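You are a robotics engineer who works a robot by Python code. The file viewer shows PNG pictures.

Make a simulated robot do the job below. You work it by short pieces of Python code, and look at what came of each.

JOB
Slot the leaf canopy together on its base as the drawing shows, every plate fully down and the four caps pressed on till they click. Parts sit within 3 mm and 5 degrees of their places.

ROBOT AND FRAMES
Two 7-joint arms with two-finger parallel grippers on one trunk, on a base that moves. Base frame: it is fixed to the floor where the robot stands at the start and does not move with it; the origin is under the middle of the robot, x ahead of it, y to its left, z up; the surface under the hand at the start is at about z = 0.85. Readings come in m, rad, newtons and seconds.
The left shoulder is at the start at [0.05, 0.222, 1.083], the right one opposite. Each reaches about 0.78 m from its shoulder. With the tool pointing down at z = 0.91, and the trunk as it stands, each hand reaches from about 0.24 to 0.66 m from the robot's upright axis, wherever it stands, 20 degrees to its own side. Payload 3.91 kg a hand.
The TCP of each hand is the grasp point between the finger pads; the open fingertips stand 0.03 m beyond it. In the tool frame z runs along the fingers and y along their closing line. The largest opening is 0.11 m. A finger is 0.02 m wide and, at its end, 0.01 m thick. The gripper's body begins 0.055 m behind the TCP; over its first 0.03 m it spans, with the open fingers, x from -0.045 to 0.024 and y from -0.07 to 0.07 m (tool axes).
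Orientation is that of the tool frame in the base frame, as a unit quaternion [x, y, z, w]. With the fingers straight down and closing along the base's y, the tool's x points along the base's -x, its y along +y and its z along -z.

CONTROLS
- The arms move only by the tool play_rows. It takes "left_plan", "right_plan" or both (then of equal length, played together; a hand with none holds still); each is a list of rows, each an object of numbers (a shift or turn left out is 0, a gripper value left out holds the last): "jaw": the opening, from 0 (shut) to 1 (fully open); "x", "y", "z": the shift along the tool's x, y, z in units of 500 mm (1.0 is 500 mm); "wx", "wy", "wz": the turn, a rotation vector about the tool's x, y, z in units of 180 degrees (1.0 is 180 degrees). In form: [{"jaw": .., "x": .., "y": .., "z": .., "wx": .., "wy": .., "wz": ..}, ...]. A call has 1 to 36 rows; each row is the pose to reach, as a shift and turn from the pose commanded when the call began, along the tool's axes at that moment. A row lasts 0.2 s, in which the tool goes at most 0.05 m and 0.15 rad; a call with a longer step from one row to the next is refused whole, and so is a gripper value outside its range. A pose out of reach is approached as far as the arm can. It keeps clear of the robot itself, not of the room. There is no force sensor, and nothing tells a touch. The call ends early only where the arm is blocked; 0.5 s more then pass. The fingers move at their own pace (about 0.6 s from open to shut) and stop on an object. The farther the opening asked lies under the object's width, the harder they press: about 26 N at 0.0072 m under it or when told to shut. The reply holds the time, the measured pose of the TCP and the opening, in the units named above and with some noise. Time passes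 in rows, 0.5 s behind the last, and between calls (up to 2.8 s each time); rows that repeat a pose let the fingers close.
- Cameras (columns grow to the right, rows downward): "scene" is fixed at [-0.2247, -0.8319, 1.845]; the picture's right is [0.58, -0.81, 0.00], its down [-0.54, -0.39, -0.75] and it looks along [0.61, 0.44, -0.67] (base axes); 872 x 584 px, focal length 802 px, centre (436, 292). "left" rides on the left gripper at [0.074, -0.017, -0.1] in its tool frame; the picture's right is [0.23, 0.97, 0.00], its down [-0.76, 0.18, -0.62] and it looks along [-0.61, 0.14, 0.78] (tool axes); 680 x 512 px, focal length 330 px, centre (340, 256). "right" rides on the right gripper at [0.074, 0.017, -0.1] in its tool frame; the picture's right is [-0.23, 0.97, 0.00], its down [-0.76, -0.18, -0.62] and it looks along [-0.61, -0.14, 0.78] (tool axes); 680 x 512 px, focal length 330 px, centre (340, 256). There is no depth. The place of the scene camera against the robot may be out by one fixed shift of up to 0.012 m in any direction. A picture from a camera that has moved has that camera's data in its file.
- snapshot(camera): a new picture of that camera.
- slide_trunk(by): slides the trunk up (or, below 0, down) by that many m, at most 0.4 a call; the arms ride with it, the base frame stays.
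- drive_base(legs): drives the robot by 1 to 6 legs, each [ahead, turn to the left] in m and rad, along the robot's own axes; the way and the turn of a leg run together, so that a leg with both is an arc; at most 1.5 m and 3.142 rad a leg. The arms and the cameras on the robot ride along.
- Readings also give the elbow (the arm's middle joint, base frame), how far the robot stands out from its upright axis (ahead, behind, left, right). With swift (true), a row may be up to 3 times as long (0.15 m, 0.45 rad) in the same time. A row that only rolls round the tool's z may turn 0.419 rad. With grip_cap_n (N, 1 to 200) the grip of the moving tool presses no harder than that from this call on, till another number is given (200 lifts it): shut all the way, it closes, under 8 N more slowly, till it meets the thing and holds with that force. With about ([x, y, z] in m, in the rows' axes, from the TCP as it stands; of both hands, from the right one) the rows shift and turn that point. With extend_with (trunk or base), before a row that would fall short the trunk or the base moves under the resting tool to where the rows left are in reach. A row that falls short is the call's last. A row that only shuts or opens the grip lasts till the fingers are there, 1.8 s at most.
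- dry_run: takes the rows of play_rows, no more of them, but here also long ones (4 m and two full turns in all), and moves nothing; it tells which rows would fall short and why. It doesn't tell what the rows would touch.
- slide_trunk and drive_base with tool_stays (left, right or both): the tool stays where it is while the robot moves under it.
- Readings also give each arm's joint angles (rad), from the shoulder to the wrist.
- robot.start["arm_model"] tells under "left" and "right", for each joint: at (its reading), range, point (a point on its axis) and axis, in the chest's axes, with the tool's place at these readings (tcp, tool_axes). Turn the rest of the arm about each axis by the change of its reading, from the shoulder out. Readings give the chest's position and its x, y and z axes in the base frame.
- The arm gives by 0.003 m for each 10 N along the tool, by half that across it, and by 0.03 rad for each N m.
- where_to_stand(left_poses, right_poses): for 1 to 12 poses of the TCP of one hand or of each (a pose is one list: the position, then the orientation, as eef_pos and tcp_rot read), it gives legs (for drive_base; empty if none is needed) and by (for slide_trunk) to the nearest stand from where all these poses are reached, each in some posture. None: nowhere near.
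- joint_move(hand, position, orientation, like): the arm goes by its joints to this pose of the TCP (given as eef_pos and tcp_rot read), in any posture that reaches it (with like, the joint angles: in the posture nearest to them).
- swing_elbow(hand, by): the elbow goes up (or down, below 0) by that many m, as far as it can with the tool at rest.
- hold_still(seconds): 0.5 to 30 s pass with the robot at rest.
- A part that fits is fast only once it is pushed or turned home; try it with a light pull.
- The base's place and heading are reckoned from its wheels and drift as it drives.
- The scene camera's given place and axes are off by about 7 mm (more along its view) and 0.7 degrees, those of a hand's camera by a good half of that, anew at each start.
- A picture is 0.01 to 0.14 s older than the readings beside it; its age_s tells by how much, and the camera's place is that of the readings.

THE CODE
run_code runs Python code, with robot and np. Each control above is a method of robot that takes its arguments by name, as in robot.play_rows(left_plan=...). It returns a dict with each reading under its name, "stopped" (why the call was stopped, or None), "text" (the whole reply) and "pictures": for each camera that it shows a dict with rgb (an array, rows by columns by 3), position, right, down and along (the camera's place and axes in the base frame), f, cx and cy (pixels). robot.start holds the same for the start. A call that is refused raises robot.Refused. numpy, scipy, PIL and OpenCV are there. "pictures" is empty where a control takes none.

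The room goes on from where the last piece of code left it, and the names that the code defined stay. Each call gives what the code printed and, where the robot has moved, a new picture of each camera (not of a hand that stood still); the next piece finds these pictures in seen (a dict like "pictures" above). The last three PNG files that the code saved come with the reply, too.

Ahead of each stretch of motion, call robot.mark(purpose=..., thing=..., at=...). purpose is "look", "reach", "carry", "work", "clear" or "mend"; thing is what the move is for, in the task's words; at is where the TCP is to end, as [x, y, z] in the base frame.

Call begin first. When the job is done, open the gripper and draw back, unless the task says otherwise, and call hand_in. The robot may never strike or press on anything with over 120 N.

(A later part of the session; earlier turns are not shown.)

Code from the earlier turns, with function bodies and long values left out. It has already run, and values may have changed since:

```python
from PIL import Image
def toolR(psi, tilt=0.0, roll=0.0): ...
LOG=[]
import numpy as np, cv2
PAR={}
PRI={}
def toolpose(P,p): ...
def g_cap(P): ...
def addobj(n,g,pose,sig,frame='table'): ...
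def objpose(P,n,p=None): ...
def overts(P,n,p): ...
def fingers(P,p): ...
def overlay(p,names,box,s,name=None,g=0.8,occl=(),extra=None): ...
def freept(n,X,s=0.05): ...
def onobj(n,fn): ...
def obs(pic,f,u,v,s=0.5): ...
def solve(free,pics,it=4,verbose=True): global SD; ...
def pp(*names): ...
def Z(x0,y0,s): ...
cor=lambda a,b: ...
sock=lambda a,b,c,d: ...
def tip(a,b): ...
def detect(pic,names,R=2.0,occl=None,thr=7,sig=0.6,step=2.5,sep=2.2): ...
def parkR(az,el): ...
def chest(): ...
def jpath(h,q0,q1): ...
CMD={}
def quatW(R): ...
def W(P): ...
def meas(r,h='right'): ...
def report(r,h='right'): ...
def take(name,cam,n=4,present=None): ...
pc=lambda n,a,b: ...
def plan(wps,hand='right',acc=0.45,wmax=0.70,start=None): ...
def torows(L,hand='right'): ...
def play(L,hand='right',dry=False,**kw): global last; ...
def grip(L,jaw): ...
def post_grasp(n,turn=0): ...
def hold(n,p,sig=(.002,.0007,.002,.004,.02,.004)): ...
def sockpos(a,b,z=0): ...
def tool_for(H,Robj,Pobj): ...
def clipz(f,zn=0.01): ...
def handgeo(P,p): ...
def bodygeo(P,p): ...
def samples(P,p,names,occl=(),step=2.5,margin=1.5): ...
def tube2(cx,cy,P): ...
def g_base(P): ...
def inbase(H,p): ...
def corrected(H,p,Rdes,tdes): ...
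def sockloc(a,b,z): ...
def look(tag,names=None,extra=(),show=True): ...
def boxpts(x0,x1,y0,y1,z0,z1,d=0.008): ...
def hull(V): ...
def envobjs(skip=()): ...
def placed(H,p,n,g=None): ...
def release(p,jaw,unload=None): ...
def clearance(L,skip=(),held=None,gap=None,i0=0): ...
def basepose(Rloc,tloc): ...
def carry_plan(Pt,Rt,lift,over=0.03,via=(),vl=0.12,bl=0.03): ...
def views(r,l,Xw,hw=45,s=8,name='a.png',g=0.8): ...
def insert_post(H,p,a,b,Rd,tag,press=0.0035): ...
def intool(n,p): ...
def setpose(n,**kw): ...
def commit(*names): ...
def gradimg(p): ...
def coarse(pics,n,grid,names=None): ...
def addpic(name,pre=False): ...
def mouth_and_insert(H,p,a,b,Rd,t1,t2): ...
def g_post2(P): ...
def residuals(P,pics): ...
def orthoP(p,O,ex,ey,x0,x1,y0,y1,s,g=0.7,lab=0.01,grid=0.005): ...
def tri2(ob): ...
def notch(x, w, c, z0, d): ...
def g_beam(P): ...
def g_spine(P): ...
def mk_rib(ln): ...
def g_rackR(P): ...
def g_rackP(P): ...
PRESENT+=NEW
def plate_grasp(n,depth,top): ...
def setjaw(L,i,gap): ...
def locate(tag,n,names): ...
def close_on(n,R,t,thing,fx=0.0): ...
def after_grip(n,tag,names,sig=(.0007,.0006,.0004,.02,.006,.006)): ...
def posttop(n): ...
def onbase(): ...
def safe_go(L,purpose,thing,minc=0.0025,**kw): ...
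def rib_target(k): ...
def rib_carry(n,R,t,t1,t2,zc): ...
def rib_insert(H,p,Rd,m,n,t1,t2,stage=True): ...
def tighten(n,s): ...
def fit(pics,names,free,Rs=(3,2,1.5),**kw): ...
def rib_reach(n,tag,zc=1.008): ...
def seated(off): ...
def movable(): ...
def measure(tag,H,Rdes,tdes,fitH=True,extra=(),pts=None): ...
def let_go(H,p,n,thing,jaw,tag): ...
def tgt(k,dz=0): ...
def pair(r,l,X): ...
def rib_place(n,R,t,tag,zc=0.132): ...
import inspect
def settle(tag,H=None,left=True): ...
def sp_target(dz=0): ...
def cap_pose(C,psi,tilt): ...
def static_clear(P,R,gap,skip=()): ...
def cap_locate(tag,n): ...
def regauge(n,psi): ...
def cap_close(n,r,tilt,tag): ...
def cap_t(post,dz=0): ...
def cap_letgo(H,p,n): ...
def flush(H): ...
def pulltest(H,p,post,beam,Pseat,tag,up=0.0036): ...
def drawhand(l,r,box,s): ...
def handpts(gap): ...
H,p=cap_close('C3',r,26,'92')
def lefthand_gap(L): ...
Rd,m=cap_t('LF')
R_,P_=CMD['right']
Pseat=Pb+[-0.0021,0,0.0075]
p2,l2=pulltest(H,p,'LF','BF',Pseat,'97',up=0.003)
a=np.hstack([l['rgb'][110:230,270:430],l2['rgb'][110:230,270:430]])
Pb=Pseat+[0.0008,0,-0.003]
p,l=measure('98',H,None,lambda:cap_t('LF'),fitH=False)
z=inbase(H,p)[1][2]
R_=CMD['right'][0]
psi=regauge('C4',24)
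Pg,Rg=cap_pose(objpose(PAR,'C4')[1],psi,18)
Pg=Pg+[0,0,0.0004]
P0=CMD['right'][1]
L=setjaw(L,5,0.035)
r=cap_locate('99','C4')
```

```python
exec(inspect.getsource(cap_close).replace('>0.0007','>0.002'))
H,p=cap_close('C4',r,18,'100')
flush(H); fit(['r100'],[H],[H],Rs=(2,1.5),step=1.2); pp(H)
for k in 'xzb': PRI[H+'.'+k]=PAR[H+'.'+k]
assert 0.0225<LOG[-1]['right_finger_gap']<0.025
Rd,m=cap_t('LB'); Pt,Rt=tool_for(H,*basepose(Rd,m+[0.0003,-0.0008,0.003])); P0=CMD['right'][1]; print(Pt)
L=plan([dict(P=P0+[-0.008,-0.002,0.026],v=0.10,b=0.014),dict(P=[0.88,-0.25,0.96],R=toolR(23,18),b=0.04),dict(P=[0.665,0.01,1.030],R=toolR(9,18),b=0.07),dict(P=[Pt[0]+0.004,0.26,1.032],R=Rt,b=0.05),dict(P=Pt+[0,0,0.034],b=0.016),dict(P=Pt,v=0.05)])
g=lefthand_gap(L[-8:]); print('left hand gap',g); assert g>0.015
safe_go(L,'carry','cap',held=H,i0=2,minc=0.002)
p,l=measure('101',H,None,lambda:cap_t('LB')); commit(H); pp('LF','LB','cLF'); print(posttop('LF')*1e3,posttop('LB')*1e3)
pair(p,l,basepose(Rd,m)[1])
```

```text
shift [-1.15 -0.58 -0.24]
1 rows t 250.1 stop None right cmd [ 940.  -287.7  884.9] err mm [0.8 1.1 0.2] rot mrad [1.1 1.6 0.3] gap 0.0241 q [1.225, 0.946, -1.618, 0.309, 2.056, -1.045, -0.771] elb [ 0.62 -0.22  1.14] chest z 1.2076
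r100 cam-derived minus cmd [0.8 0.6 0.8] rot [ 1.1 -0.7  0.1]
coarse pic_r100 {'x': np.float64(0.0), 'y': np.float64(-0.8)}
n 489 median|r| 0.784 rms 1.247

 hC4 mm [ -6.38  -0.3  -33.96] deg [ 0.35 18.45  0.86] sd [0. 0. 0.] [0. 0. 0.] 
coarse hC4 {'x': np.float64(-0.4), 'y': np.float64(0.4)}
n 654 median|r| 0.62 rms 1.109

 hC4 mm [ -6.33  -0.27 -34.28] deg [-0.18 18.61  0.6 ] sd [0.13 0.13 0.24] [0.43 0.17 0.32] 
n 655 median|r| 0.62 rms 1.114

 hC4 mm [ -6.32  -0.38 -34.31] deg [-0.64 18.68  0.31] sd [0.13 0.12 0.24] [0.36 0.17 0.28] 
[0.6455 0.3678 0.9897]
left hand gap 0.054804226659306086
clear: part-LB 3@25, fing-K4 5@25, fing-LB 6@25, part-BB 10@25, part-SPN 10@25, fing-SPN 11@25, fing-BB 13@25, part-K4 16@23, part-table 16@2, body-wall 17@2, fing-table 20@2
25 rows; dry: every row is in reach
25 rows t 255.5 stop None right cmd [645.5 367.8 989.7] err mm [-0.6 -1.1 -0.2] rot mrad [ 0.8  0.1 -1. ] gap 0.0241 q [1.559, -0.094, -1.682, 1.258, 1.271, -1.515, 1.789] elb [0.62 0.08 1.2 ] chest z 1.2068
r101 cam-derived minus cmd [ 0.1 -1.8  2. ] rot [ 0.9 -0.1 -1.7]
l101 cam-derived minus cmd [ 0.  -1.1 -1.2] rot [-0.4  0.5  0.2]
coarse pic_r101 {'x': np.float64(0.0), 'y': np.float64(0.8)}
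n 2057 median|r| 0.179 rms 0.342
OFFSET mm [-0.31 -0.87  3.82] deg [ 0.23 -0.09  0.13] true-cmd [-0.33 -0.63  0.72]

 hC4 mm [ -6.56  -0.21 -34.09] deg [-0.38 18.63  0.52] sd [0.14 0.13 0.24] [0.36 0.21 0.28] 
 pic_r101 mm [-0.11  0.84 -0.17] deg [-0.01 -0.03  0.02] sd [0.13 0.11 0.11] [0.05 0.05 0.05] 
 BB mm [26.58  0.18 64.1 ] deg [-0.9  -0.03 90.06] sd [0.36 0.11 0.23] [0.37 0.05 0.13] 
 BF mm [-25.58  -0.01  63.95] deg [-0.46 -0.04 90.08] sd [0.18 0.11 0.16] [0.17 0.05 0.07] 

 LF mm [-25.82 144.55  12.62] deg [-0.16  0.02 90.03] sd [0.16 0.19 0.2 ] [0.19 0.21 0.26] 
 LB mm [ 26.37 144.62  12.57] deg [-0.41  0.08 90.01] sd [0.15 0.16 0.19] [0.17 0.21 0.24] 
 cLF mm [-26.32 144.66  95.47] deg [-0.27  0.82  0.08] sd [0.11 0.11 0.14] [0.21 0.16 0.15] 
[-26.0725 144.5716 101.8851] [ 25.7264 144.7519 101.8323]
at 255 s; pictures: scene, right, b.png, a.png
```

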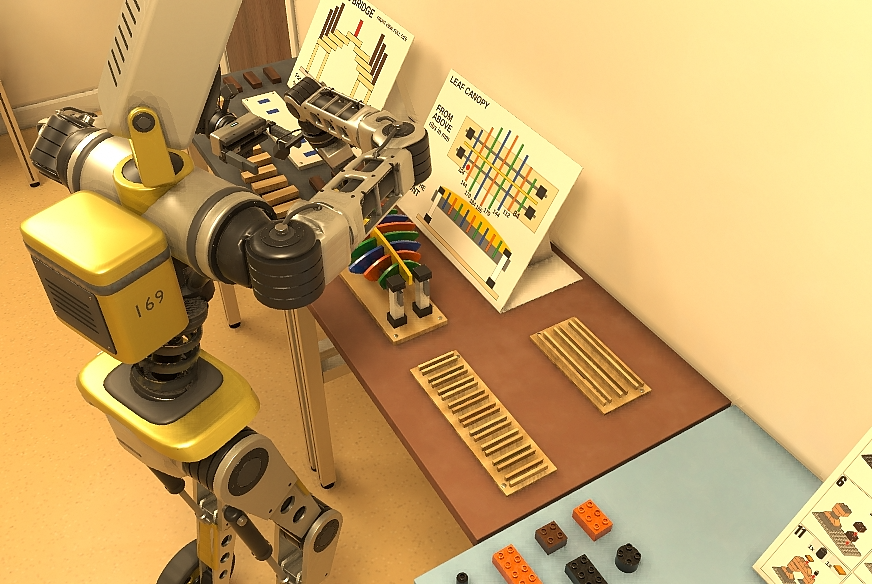

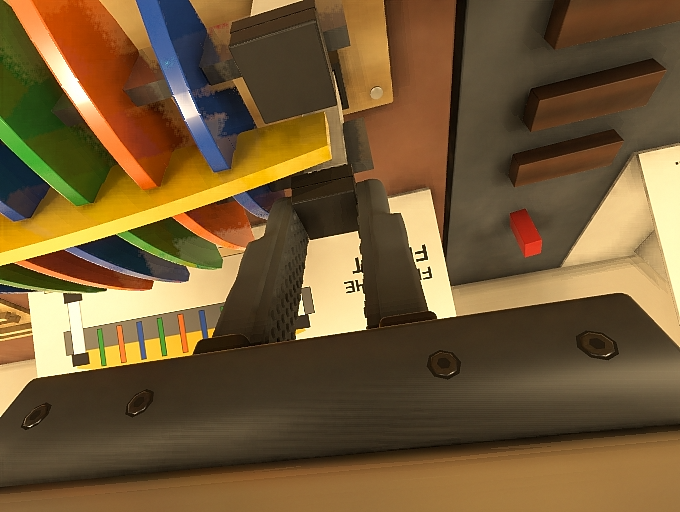

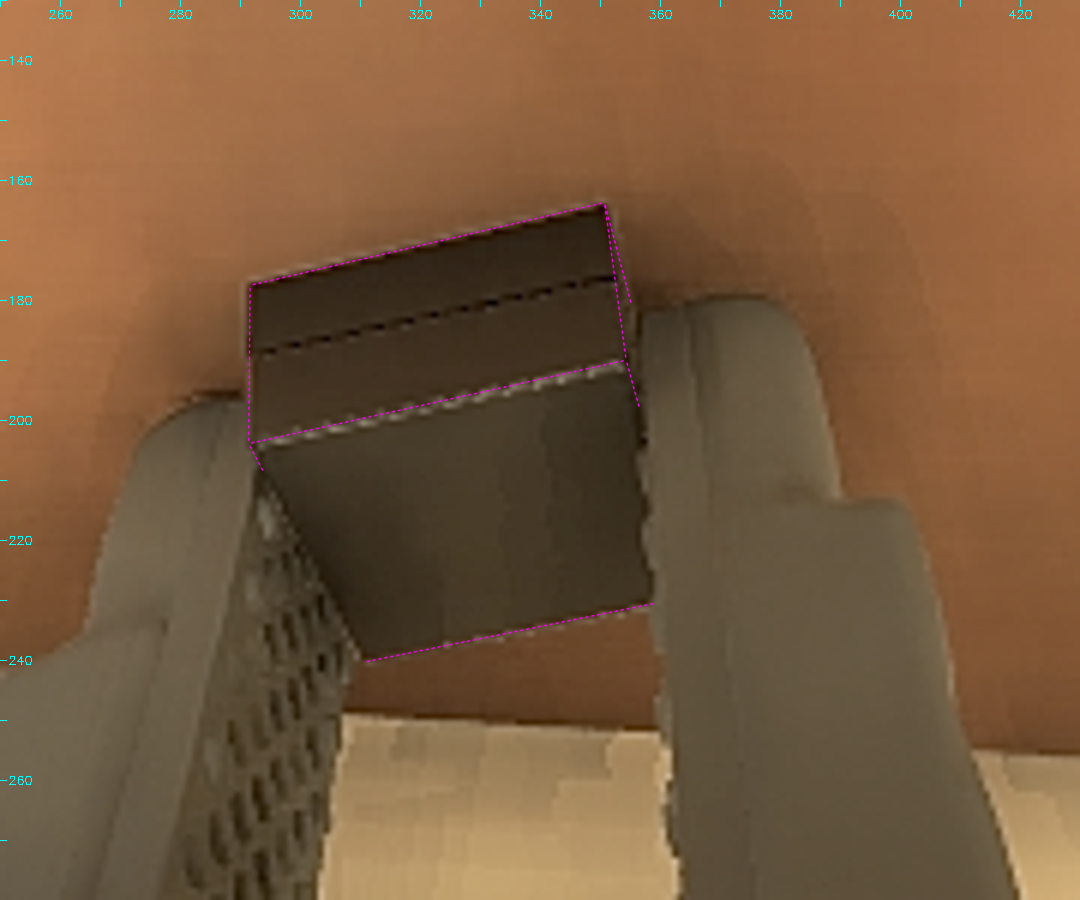

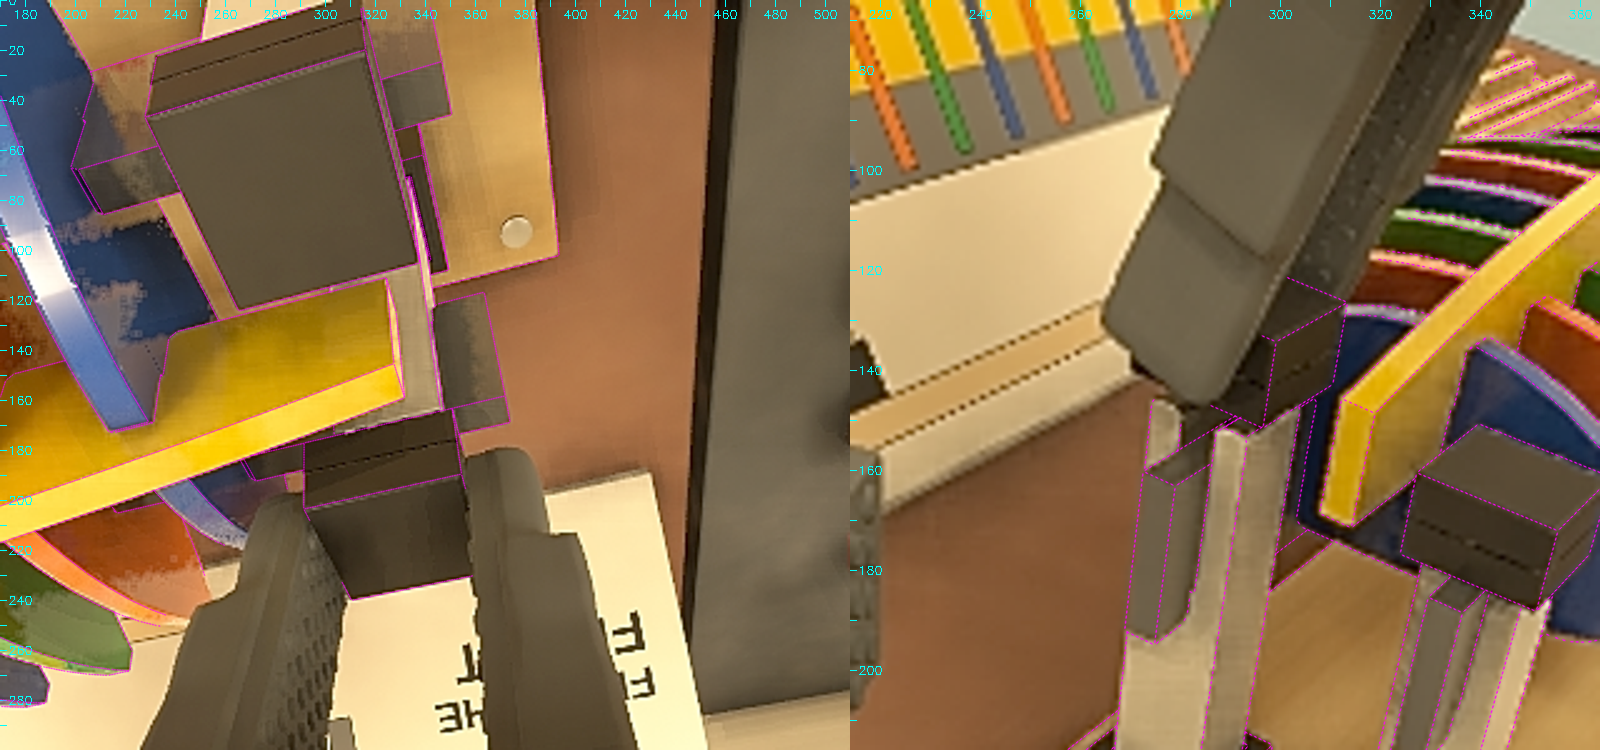

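```python
Rd,m=cap_t('LB'); off=inbase(H,p)[1]-m; R_,P_=CMD['right']
Pa=P_+[0.0,0.0006,-0.0015]; Pb=Pa-[0,0,0.0015]
robot.mark(purpose='carry',thing='cap',at=W(Pb-[0,0,0.007]))
play([(Pa,R_,None),(Pb,R_,None)])
p,l=measure('102',H,None,lambda:cap_t('LB')); commit(H); pp('LB'); print(posttop('LB')*1e3)
pair(p,l,basepose(Rd,m)[1])
```

```text
2 rows t 256.3 stop None right cmd [645.5 368.4 986.7] err mm [-0.7  0.1 -0.2] rot mrad [ 0.8  0.1 -1. ] gap 0.0241 q [1.553, -0.101, -1.686, 1.244, 1.265, -1.51, 1.784] elb [0.62 0.08 1.2 ] chest z 1.2068
r102 cam-derived minus cmd [ 0.2 -1.1  0.9] rot [ 0.4 -2.  -0.5]
l102 cam-derived minus cmd [ 0.1 -1.2 -1.2] rot [-0.5  0.5  0.1]
coarse pic_r102 {'x': np.float64(1.2), 'y': np.float64(0.8)}
n 2074 median|r| 0.178 rms 0.33
OFFSET mm [0.8  0.86 0.88] deg [ 0.12 -0.26  0.24] true-cmd [0.5  0.53 0.81]

 hC4 mm [ -6.44  -0.23 -34.19] deg [-0.49 18.53  0.6 ] sd [0.14 0.12 0.23] [0.36 0.21 0.28] 
 pic_r102 mm [0.75 1.07 0.48] deg [ 0.04 -0.    0.01] sd [0.12 0.11 0.11] [0.04 0.05 0.05] 
 BB mm [26.4   0.17 64.16] deg [-0.94 -0.04 90.03] sd [0.36 0.09 0.23] [0.37 0.05 0.12] 
 BF mm [-25.62  -0.06  63.87] deg [-0.48 -0.02 90.07] sd [0.18 0.1  0.16] [0.17 0.05 0.07] 

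 LB mm [ 26.36 144.64  12.57] deg [-0.45  0.09 90.02] sd [0.16 0.16 0.2 ] [0.17 0.21 0.25] 
[ 25.6593 144.7704 101.8317]
at 256 s; pictures: scene, a.png
```

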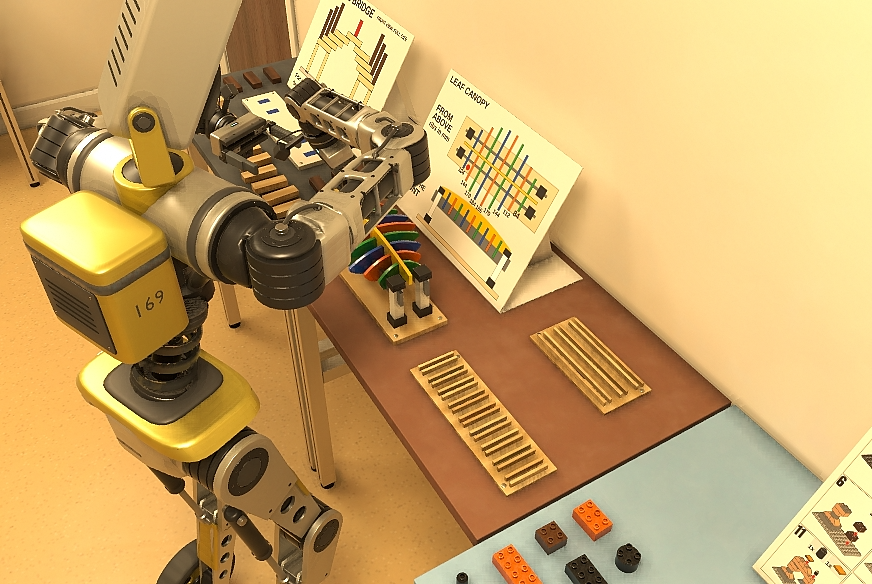

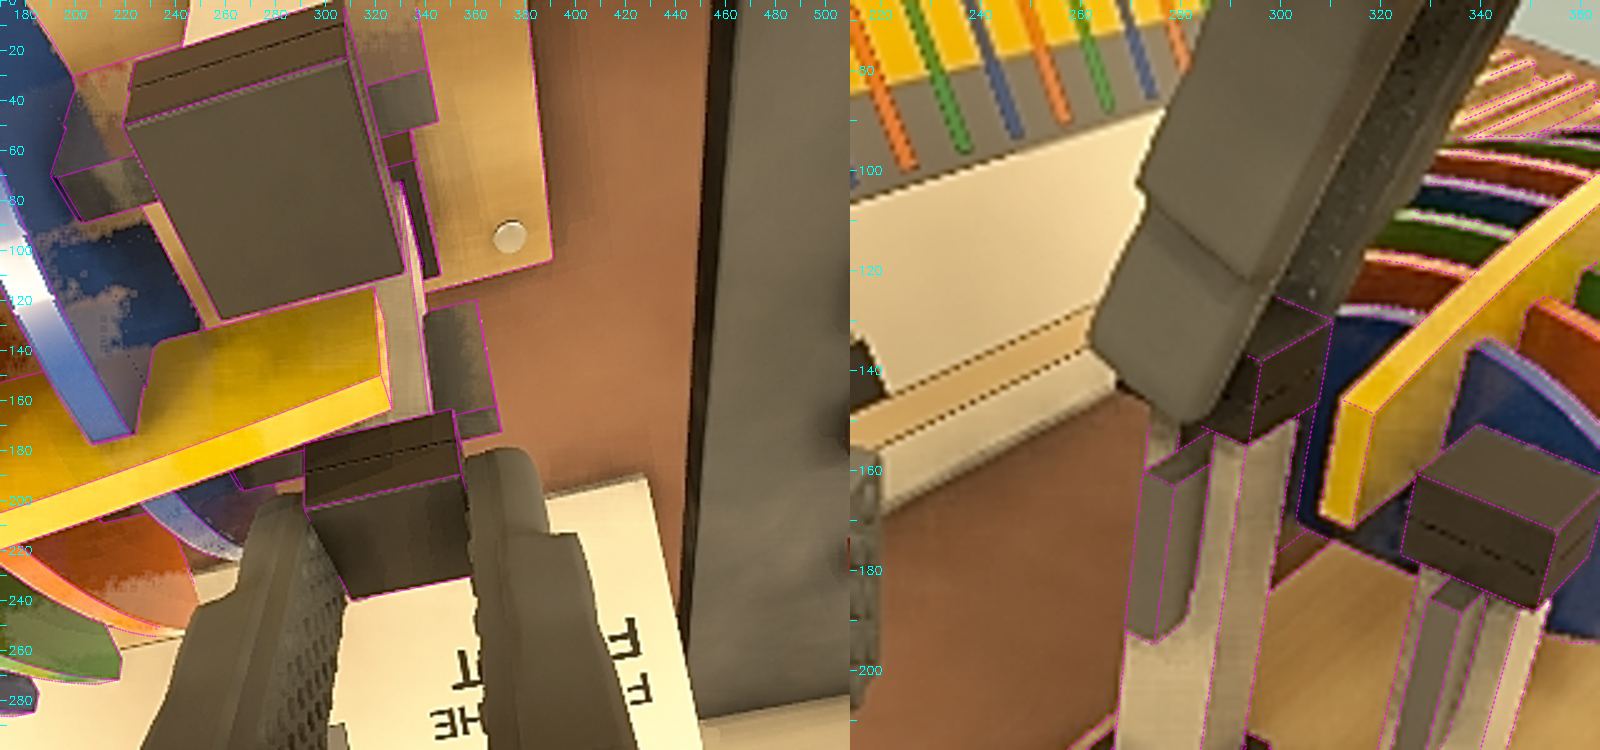

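```python
R_,P_=CMD['right']; P1=P_+[-0.0009,-0.0008,-0.0003]; P2=P1-[0,0,0.0037]
robot.mark(purpose='carry',thing='cap',at=W(P1-[0,0,0.007]))
play([(P1,R_,None),(P1*0.7+P2*0.3,R_,None),(P2,R_,None)])
p,l=measure('103',H,None,lambda:cap_t('LB')); commit(H); pp('LB'); print(posttop('LB')*1e3,inbase(H,p)[1]*1e3)
pair(p,l,basepose(Rd,m)[1])
```

```text
3 rows t 257.3 stop None right cmd [644.6 367.6 982.7] err mm [ 0.5 -1.1 -0.7] rot mrad [ 2.7  0.5 -0.7] gap 0.0241 q [1.545, -0.098, -1.689, 1.251, 1.258, -1.504, 1.791] elb [0.62 0.08 1.19] chest z 1.2068
r103 cam-derived minus cmd [0.1 1.1 1.8] rot [ 2.3 -1.4  0.4]
l103 cam-derived minus cmd [ 0.  -1.2 -1.2] rot [-0.5  0.5  0.1]
coarse pic_r103 {'x': np.float64(0.0), 'y': np.float64(0.4)}
n 2035 median|r| 0.164 rms 0.336
OFFSET mm [ 0.07 -0.13 -3.5 ] deg [ 0.21 -0.36  0.18] true-cmd [0.51 0.25 0.57]

 hC4 mm [ -6.33  -0.18 -34.36] deg [-0.48 18.43  0.53] sd [0.17 0.15 0.27] [0.37 0.21 0.3 ] 
 pic_r103 mm [0.2  0.24 0.03] deg [-0.01 -0.03 -0.03] sd [0.12 0.1  0.11] [0.04 0.05 0.05] 
 BB mm [26.42  0.17 64.22] deg [-0.81 -0.04 90.02] sd [0.44 0.1  0.23] [0.37 0.05 0.16] 
 BF mm [-25.6   -0.07  63.89] deg [-0.41 -0.02 90.08] sd [0.19 0.1  0.16] [0.18 0.05 0.07] 

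 LB mm [ 26.37 144.65  12.57] deg [-0.47  0.08 90.03] sd [0.16 0.15 0.2 ] [0.19 0.21 0.25] 
[ 25.6396 144.766  101.8316] [ 25.7072 144.6401  98.3364]
at 257 s; pictures: scene, right, a.png
```

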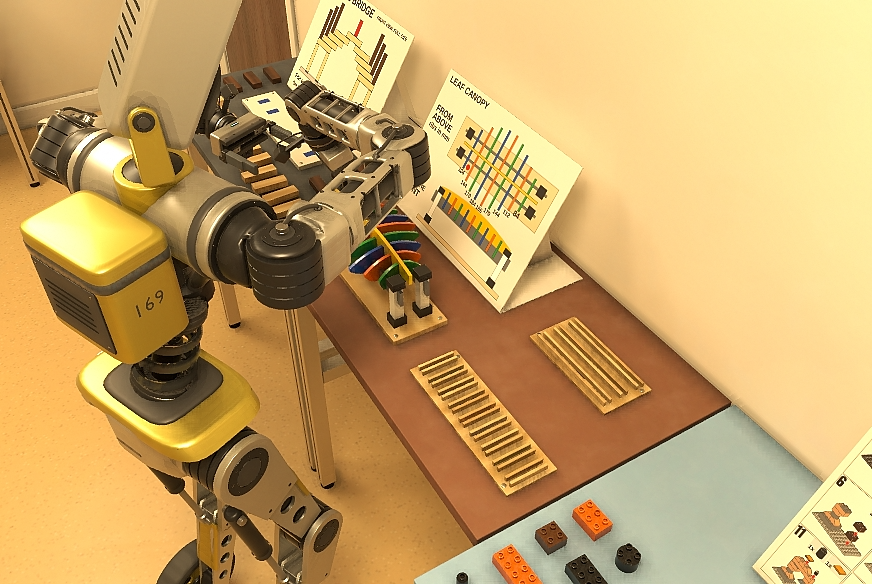

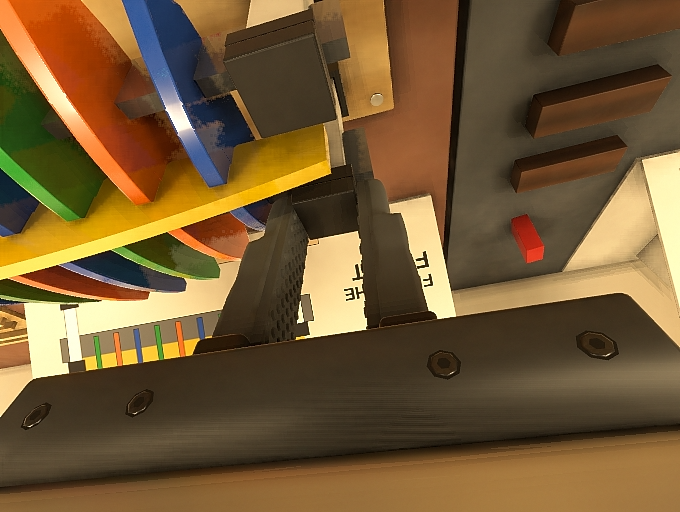

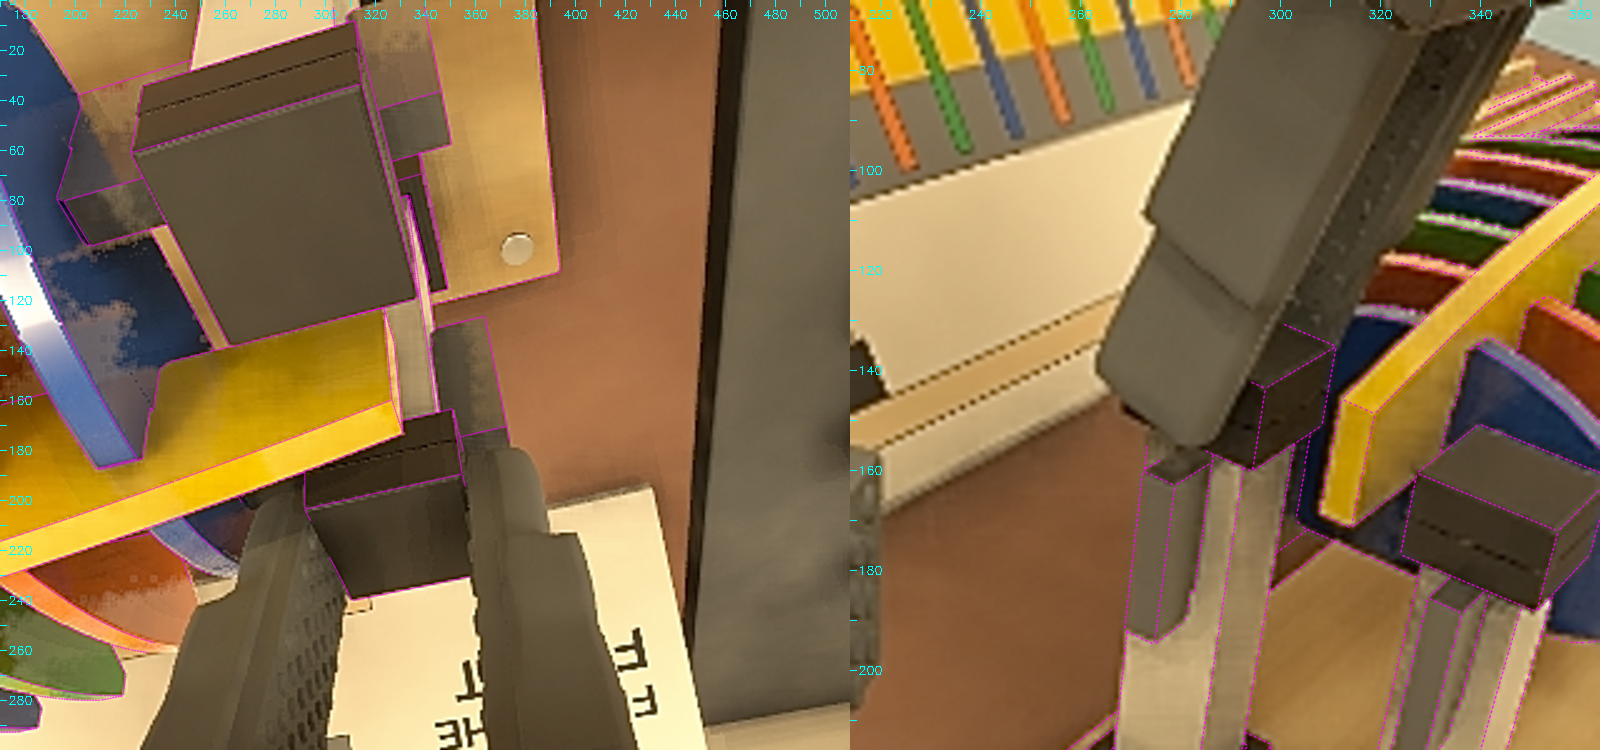

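```python
R_,P_=CMD['right']; Pseat=P_-[0,0,0.0029]; Pb=Pseat+[0.0014,0,-0.0076]
robot.mark(purpose='work',thing='cap',at=W(Pseat))
play(plan([dict(P=Pseat,v=0.014),dict(P=Pb,v=0.014)]))
p,l=measure('104',H,None,lambda:cap_t('LB')); pp('LB'); z=inbase(H,p)[1][2]; print(posttop('LB')*1e3,inbase(H,p)[1]*1e3)
assert z<0.0959
commit(H); Pseat=Pb+[-0.0014,0,(toolpose(PAR,p)[1]-p['cmd'][1])[2]-0.0002]
p2,l2=pulltest(H,p,'LB','BB',Pseat,'105',up=0.003)
a=np.hstack([l['rgb'][110:230,230:390],l2['rgb'][110:230,230:390]]); Image.fromarray(a).resize((1600,600),Image.BICUBIC).save('b.png')
```

```text
4 rows t 258.3 stop None right cmd [646.  367.6 972.2] err mm [-1.6 -1.   8.2] rot mrad [-0.   2.3  1.3] gap 0.0241 q [1.536, -0.101, -1.691, 1.239, 1.255, -1.501, 1.782] elb [0.62 0.08 1.19] chest z 1.2065
r104 cam-derived minus cmd [-0.6 -0.   7.5] rot [0.1 2.3 0.7]
l104 cam-derived minus cmd [-0.7 -1.7 -0.6] rot [ 0.3 -0.7  0.1]
coarse pic_r104 {'x': np.float64(0.4), 'y': np.float64(0.8)}
n 2008 median|r| 0.171 rms 0.32
OFFSET mm [ 0.    0.16 -6.58] deg [ 0.09 -0.27  0.17] true-cmd [-0.84  0.39  8.08]

 hC4 mm [ -6.24  -0.23 -34.48] deg [-0.49 18.38  0.49] sd [0.18 0.17 0.29] [0.38 0.21 0.31] 
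 pic_r104 mm [0.23 0.91 0.26] deg [-0.01 -0.1  -0.01] sd [0.12 0.1  0.11] [0.04 0.05 0.05] 
 BB mm [26.43  0.15 64.24] deg [-0.8  -0.04 90.01] sd [0.45 0.1  0.23] [0.36 0.05 0.16] 
 BF mm [-25.6   -0.07  63.92] deg [-0.29 -0.03 90.06] sd [0.19 0.1  0.17] [0.16 0.05 0.07] 

 LB mm [ 26.47 144.68  12.57] deg [-0.43 -0.12 90.04] sd [0.16 0.15 0.2 ] [0.19 0.22 0.25] 
[ 25.7964 144.4953 101.8327] [ 25.8007 144.6559  95.2492]
3 rows t 259.3 stop None right cmd [644.6 367.6 983.1] err mm [-1.3  0.5 -1.4] rot mrad [-5.8  2.8 -2.1] gap 0.0241 q [1.539, -0.103, -1.686, 1.237, 1.258, -1.511, 1.78] elb [0.62 0.08 1.2 ] chest z 1.2075
r105 cam-derived minus cmd [ 0.8  0.8 -0.5] rot [-4.8  1.9 -0.9]
l105 cam-derived minus cmd [ 0.1 -1.3 -1. ] rot [-0.6  0.5 -0. ]
coarse pic_r105 {'x': np.float64(1.2), 'y': np.float64(0.4)}
n 2001 median|r| 0.178 rms 0.318
OFFSET mm [-0.08  0.26 -4.63] deg [-0.16 -0.17  0.11] true-cmd [ 0.6   0.84 -0.84]

 hC4 mm [ -6.24  -0.23 -34.48] deg [-0.49 18.38  0.49] sd [0. 0. 0.] [0. 0. 0.] 
 pic_r105 mm [0.88 0.15 0.12] deg [0.02 0.01 0.01] sd [0.13 0.11 0.13] [0.05 0.05 0.05] 
 BB mm [26.31  0.13 65.15] deg [-1.16 -0.37 89.93] sd [0.43 0.1  0.59] [0.35 0.21 0.15] 
 BF mm [-25.63  -0.1   63.85] deg [-0.74 -0.02 90.04] sd [0.19 0.09 0.17] [0.14 0.05 0.07] 
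n 2001 median|r| 0.173 rms 0.342

 BB mm [26.14  0.12 65.37] deg [-1.32 -0.32 89.87] sd [0.42 0.1  0.59] [0.35 0.21 0.15] 
 BF mm [-25.65  -0.1   63.85] deg [-0.79 -0.01 90.04] sd [0.19 0.09 0.17] [0.14 0.05 0.07] 
 K-4 mm [   0.   -112.27   68.3 ] deg [-0.13  0.   -0.18] sd [0.6 0.4 2. ] [0.69 1.15 0.34] 
 K-3 mm [  0.37 -84.23  67.87] deg [-0.05  0.    0.04] sd [0.6 0.4 2. ] [0.69 1.15 0.34] 
 K-2 mm [  0.37 -55.79  67.76] deg [ 0.34 -0.21 -0.04] sd [0.6 0.4 2. ] [0.69 1.15 0.34] 
 K-1 mm [  0.05 -28.36  68.43] deg [ 0.41 -0.96  0.16] sd [0.47 0.4  0.5 ] [0.61 0.58 0.34] 
 K0 mm [-0.01 -0.15 68.97] deg [-0.7  -1.14  0.26] sd [0.35 0.36 0.31] [0.48 0.24 0.26] 
 K1 mm [ 0.18 28.12 68.91] deg [ 0.   -1.43  0.2 ] sd [0.29 0.34 0.3 ] [0.42 0.14 0.18] 
 K2 mm [ 0.23 56.16 69.01] deg [-0.09 -1.67  0.17] sd [0.18 0.27 0.18] [0.29 0.1  0.14] 
 K3 mm [ 0.24 83.83 69.02] deg [-0.52 -1.57 -0.27] sd [0.15 0.14 0.19] [0.12 0.2  0.15] 
 K4 mm [  0.47 112.1   69.11] deg [-0.18 -2.45  0.5 ] sd [0.17 0.11 0.19] [0.11 0.31 0.15] 
 SPN mm [-0.13 -0.05 92.98] deg [-2.35 -0.15 90.04] sd [0.19 0.11 0.26] [0.17 0.11 0.09] 
cap rose 1.97 beam end rose 1.84
at 259 s; pictures: scene, a.png, b.png
```

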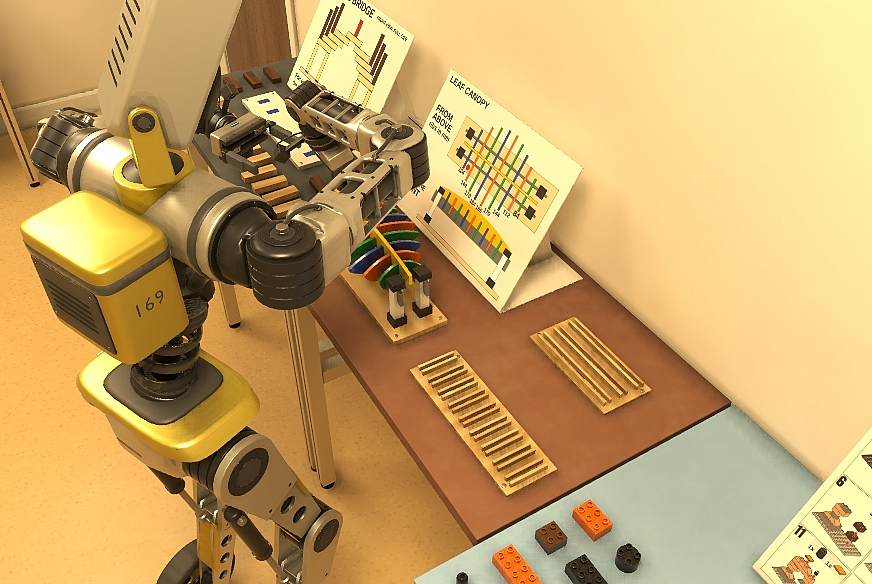

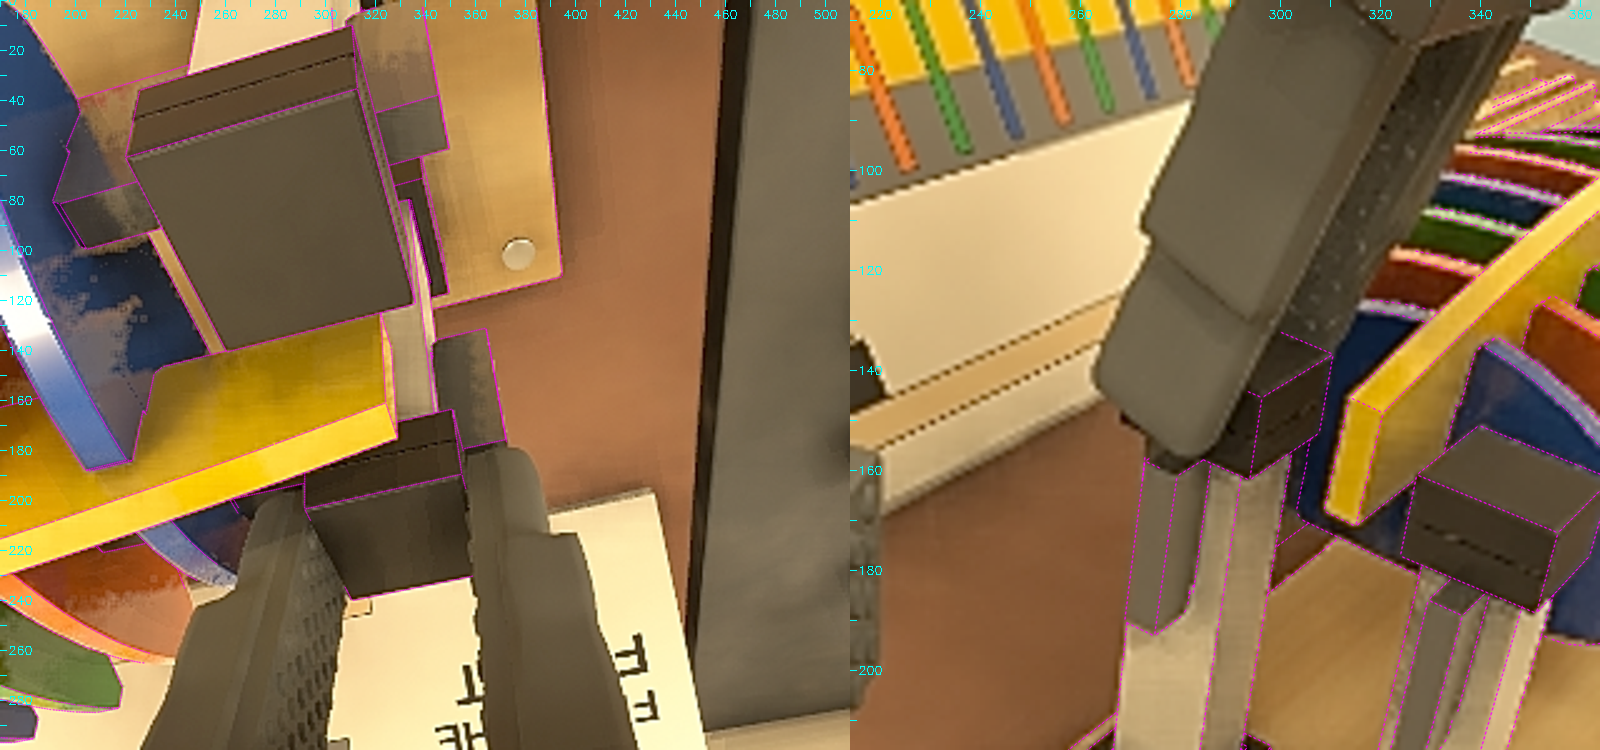

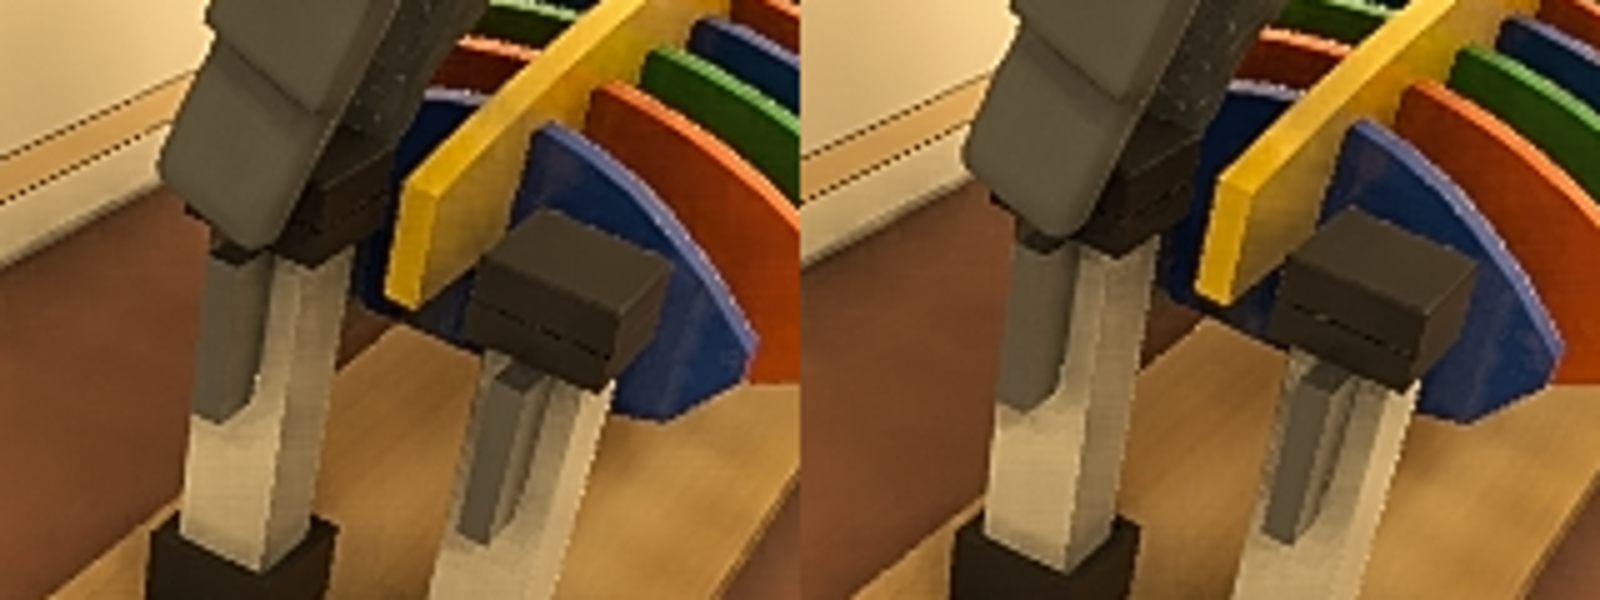

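```python
Pb=Pseat+[0.0005,0,-0.003]
robot.mark(purpose='work',thing='cap',at=W(Pseat))
play(plan([dict(P=Pb,v=0.014)]))
p,l=measure('106',H,None,lambda:cap_t('LB'),fitH=False); z=inbase(H,p)[1][2]; print(inbase(H,p)[1]*1e3)
assert z<0.0958
placed(H,p,'cLB'); tighten('cLB',(.0006,.0006,.0004,.01,.01,.01))
R_=CMD['right'][0]; Pr=Pseat-[0,0,0.0003]; Pe=np.array([0.60,0.16,1.14])
robot.mark(purpose='clear',thing='leaf canopy',at=W(Pe)); play([(Pr,R_,None),(Pr,R_,0.029)])
L=plan([dict(P=Pr+[0,0,0.06],v=0.10,b=0.025),dict(P=Pe,R=toolR(10,0))]); L=setjaw(L,4,0.11)
print(lefthand_gap(L)); safe_go(L,'clear','leaf canopy',i0=1,minc=0.001)
r,l=look('107'); s=robot.snapshot(camera='scene')
settle('107'); pp(*movable())
overlay(r,PRESENT,(100,0,680,330),2.6,'b.png'); overlay(l,PRESENT,(230,60,450,260),5.5,'a.png')
```

```text
3 rows t 260.0 stop None right cmd [645.1 367.6 977.1] err mm [ 0.2 -1.4  3.1] rot mrad [ 2.3  2.5 -0.8] gap 0.0241 q [1.534, -0.096, -1.686, 1.246, 1.251, -1.503, 1.784] elb [0.62 0.08 1.2 ] chest z 1.2075
r106 cam-derived minus cmd [-0.4 -1.   2.4] rot [ 1.5  2.5 -0.1]
l106 cam-derived minus cmd [-0.4 -1.2 -0.7] rot [-0.  -0.2  0.3]
coarse pic_r106 {'x': np.float64(0.8), 'y': np.float64(1.2)}
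n 1920 median|r| 0.165 rms 0.32
OFFSET mm [-0.01  0.22 -6.58] deg [ 0.2  -0.18  0.08] true-cmd [0.27 0.1  3.21]

 hC4 mm [ -6.24  -0.23 -34.48] deg [-0.49 18.38  0.49] sd [0. 0. 0.] [0. 0. 0.] 
 pic_r106 mm [0.33 1.27 0.44] deg [ 0.02 -0.03  0.  ] sd [0.12 0.1  0.11] [0.04 0.05 0.05] 
 BB mm [26.37  0.07 64.25] deg [-0.86 -0.04 89.97] sd [0.42 0.11 0.23] [0.35 0.05 0.15] 
 BF mm [-25.58  -0.01  63.89] deg [-0.36 -0.03 90.08] sd [0.19 0.1  0.17] [0.15 0.05 0.07] 
[ 25.9589 144.4296  95.2501]
2 rows t 260.8 stop None right cmd [644.6 367.6 979.8] err mm [ 0.3 -1.4 -0.4] rot mrad [ 2.6  2.6 -2.7] gap 0.0288 q [1.534, -0.093, -1.686, 1.255, 1.25, -1.504, 1.789] elb [0.62 0.08 1.19] chest z 1.2064
0.05553438079363143
clear: fing-K4 2@1, fing-cLB 2@1, fing-LB 5@1, fing-BB 7@1, fing-SPN 9@1, fing-cLF 23@1, fing-K3 24@1
11 rows; dry: every row is in reach
11 rows t 263.4 stop None right cmd [ 600.  160. 1140.] err mm [-0.  -0.5  1.4] rot mrad [ 3.8  1.2 -0.4] gap 0.1103 q [1.785, 0.583, -1.382, 1.97, 1.862, -1.773, 1.672] elb [ 0.66 -0.12  1.27] chest z 1.2073
r107 cam-derived minus cmd [ 1.4 -1.4  2.5] rot [ 4.7  1.2 -2.7]
l107 cam-derived minus cmd [ 0.  -1.3 -1.1] rot [-0.7  0.5  0.1]
coarse pic_r107 {'x': np.float64(-1.2), 'y': np.float64(0.4)}
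n 2236 median|r| 0.226 rms 0.344

 LB mm [ 26.49 144.68  12.57] deg [-0.28 -0.29 90.09] sd [0.16 0.19 0.2 ] [0.25 0.42 0.26] 
 LF mm [-25.77 144.59  12.62] deg [-0.23 -0.12 89.98] sd [0.15 0.18 0.2 ] [0.16 0.26 0.25] 
 RB mm [  25.81 -144.66   12.38] deg [-0.02 -0.07 90.15] sd [0.3 0.3 0.2] [0.46 0.46 0.29] 
 RF mm [ -26.02 -144.6    12.6 ] deg [ -0.04   0.2  -90.18] sd [0.26 0.28 0.2 ] [0.37 0.41 0.28] 
 BB mm [26.41 -0.11 64.29] deg [-0.74 -0.04 89.98] sd [0.26 0.25 0.25] [0.45 0.05 0.06] 
 BF mm [-25.79  -0.1   63.92] deg [-0.34 -0.03 90.02] sd [0.12 0.24 0.25] [0.19 0.05 0.04] 
 K-4 mm [  -0.24 -112.37   68.34] deg [ 0.01 -0.06 -0.24] sd [0.36 0.2  0.39] [0.3  0.28 0.25] 
 K-3 mm [  0.53 -84.28  67.91] deg [ 0.11  0.03 -0.07] sd [0.37 0.21 0.39] [0.31 0.27 0.17] 
 K-2 mm [  0.27 -55.96  67.72] deg [ 0.38 -0.21 -0.09] sd [0.49 0.25 0.39] [0.38 0.29 0.1 ] 
 K-1 mm [  0.16 -28.09  68.15] deg [ 0.03 -0.09 -0.04] sd [0.41 0.18 0.38] [0.24 0.27 0.09] 
 K0 mm [-0.04 -0.04 68.42] deg [ 0.02 -0.12 -0.1 ] sd [0.34 0.15 0.38] [0.19 0.27 0.08] 
 K1 mm [ 0.27 28.06 68.31] deg [-0.05 -0.22 -0.11] sd [0.3  0.16 0.32] [0.18 0.22 0.09] 
 K2 mm [ 0.22 56.25 68.35] deg [ 0.11 -0.18 -0.06] sd [0.21 0.15 0.18] [0.19 0.17 0.1 ] 
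 K3 mm [ 0.12 84.36 68.27] deg [ 0.16 -0.08 -0.1 ] sd [0.23 0.19 0.18] [0.22 0.2  0.15] 
 K4 mm [  0.13 112.05  68.39] deg [-0.25 -0.37 -0.08] sd [0.18 0.21 0.14] [0.31 0.21 0.18] 
 SPN mm [ 0.1  -0.15 92.42] deg [-0.39 -0.02 89.95] sd [0.13 0.18 0.24] [0.17 0.1  0.05] 
 cRF mm [ -26.26 -144.68   95.13] deg [-0.01  0.81 -0.09] sd [0.17 0.19 0.28] [0.47 0.47 0.43] 
 cRB mm [  25.7  -144.63   95.31] deg [0.13 0.25 0.63] sd [0.21 0.22 0.28] [0.49 0.5  0.49] 
 cLF mm [-26.27 144.41  95.31] deg [-0.45  0.53  0.27] sd [0.15 0.17 0.14] [0.37 0.42 0.39] 
 cLB mm [ 26.04 144.57  95.34] deg [ 0.11 -0.08  0.07] sd [0.16 0.17 0.14] [0.39 0.4  0.42]
at 263 s; pictures: scene, right, b.png, a.png
```

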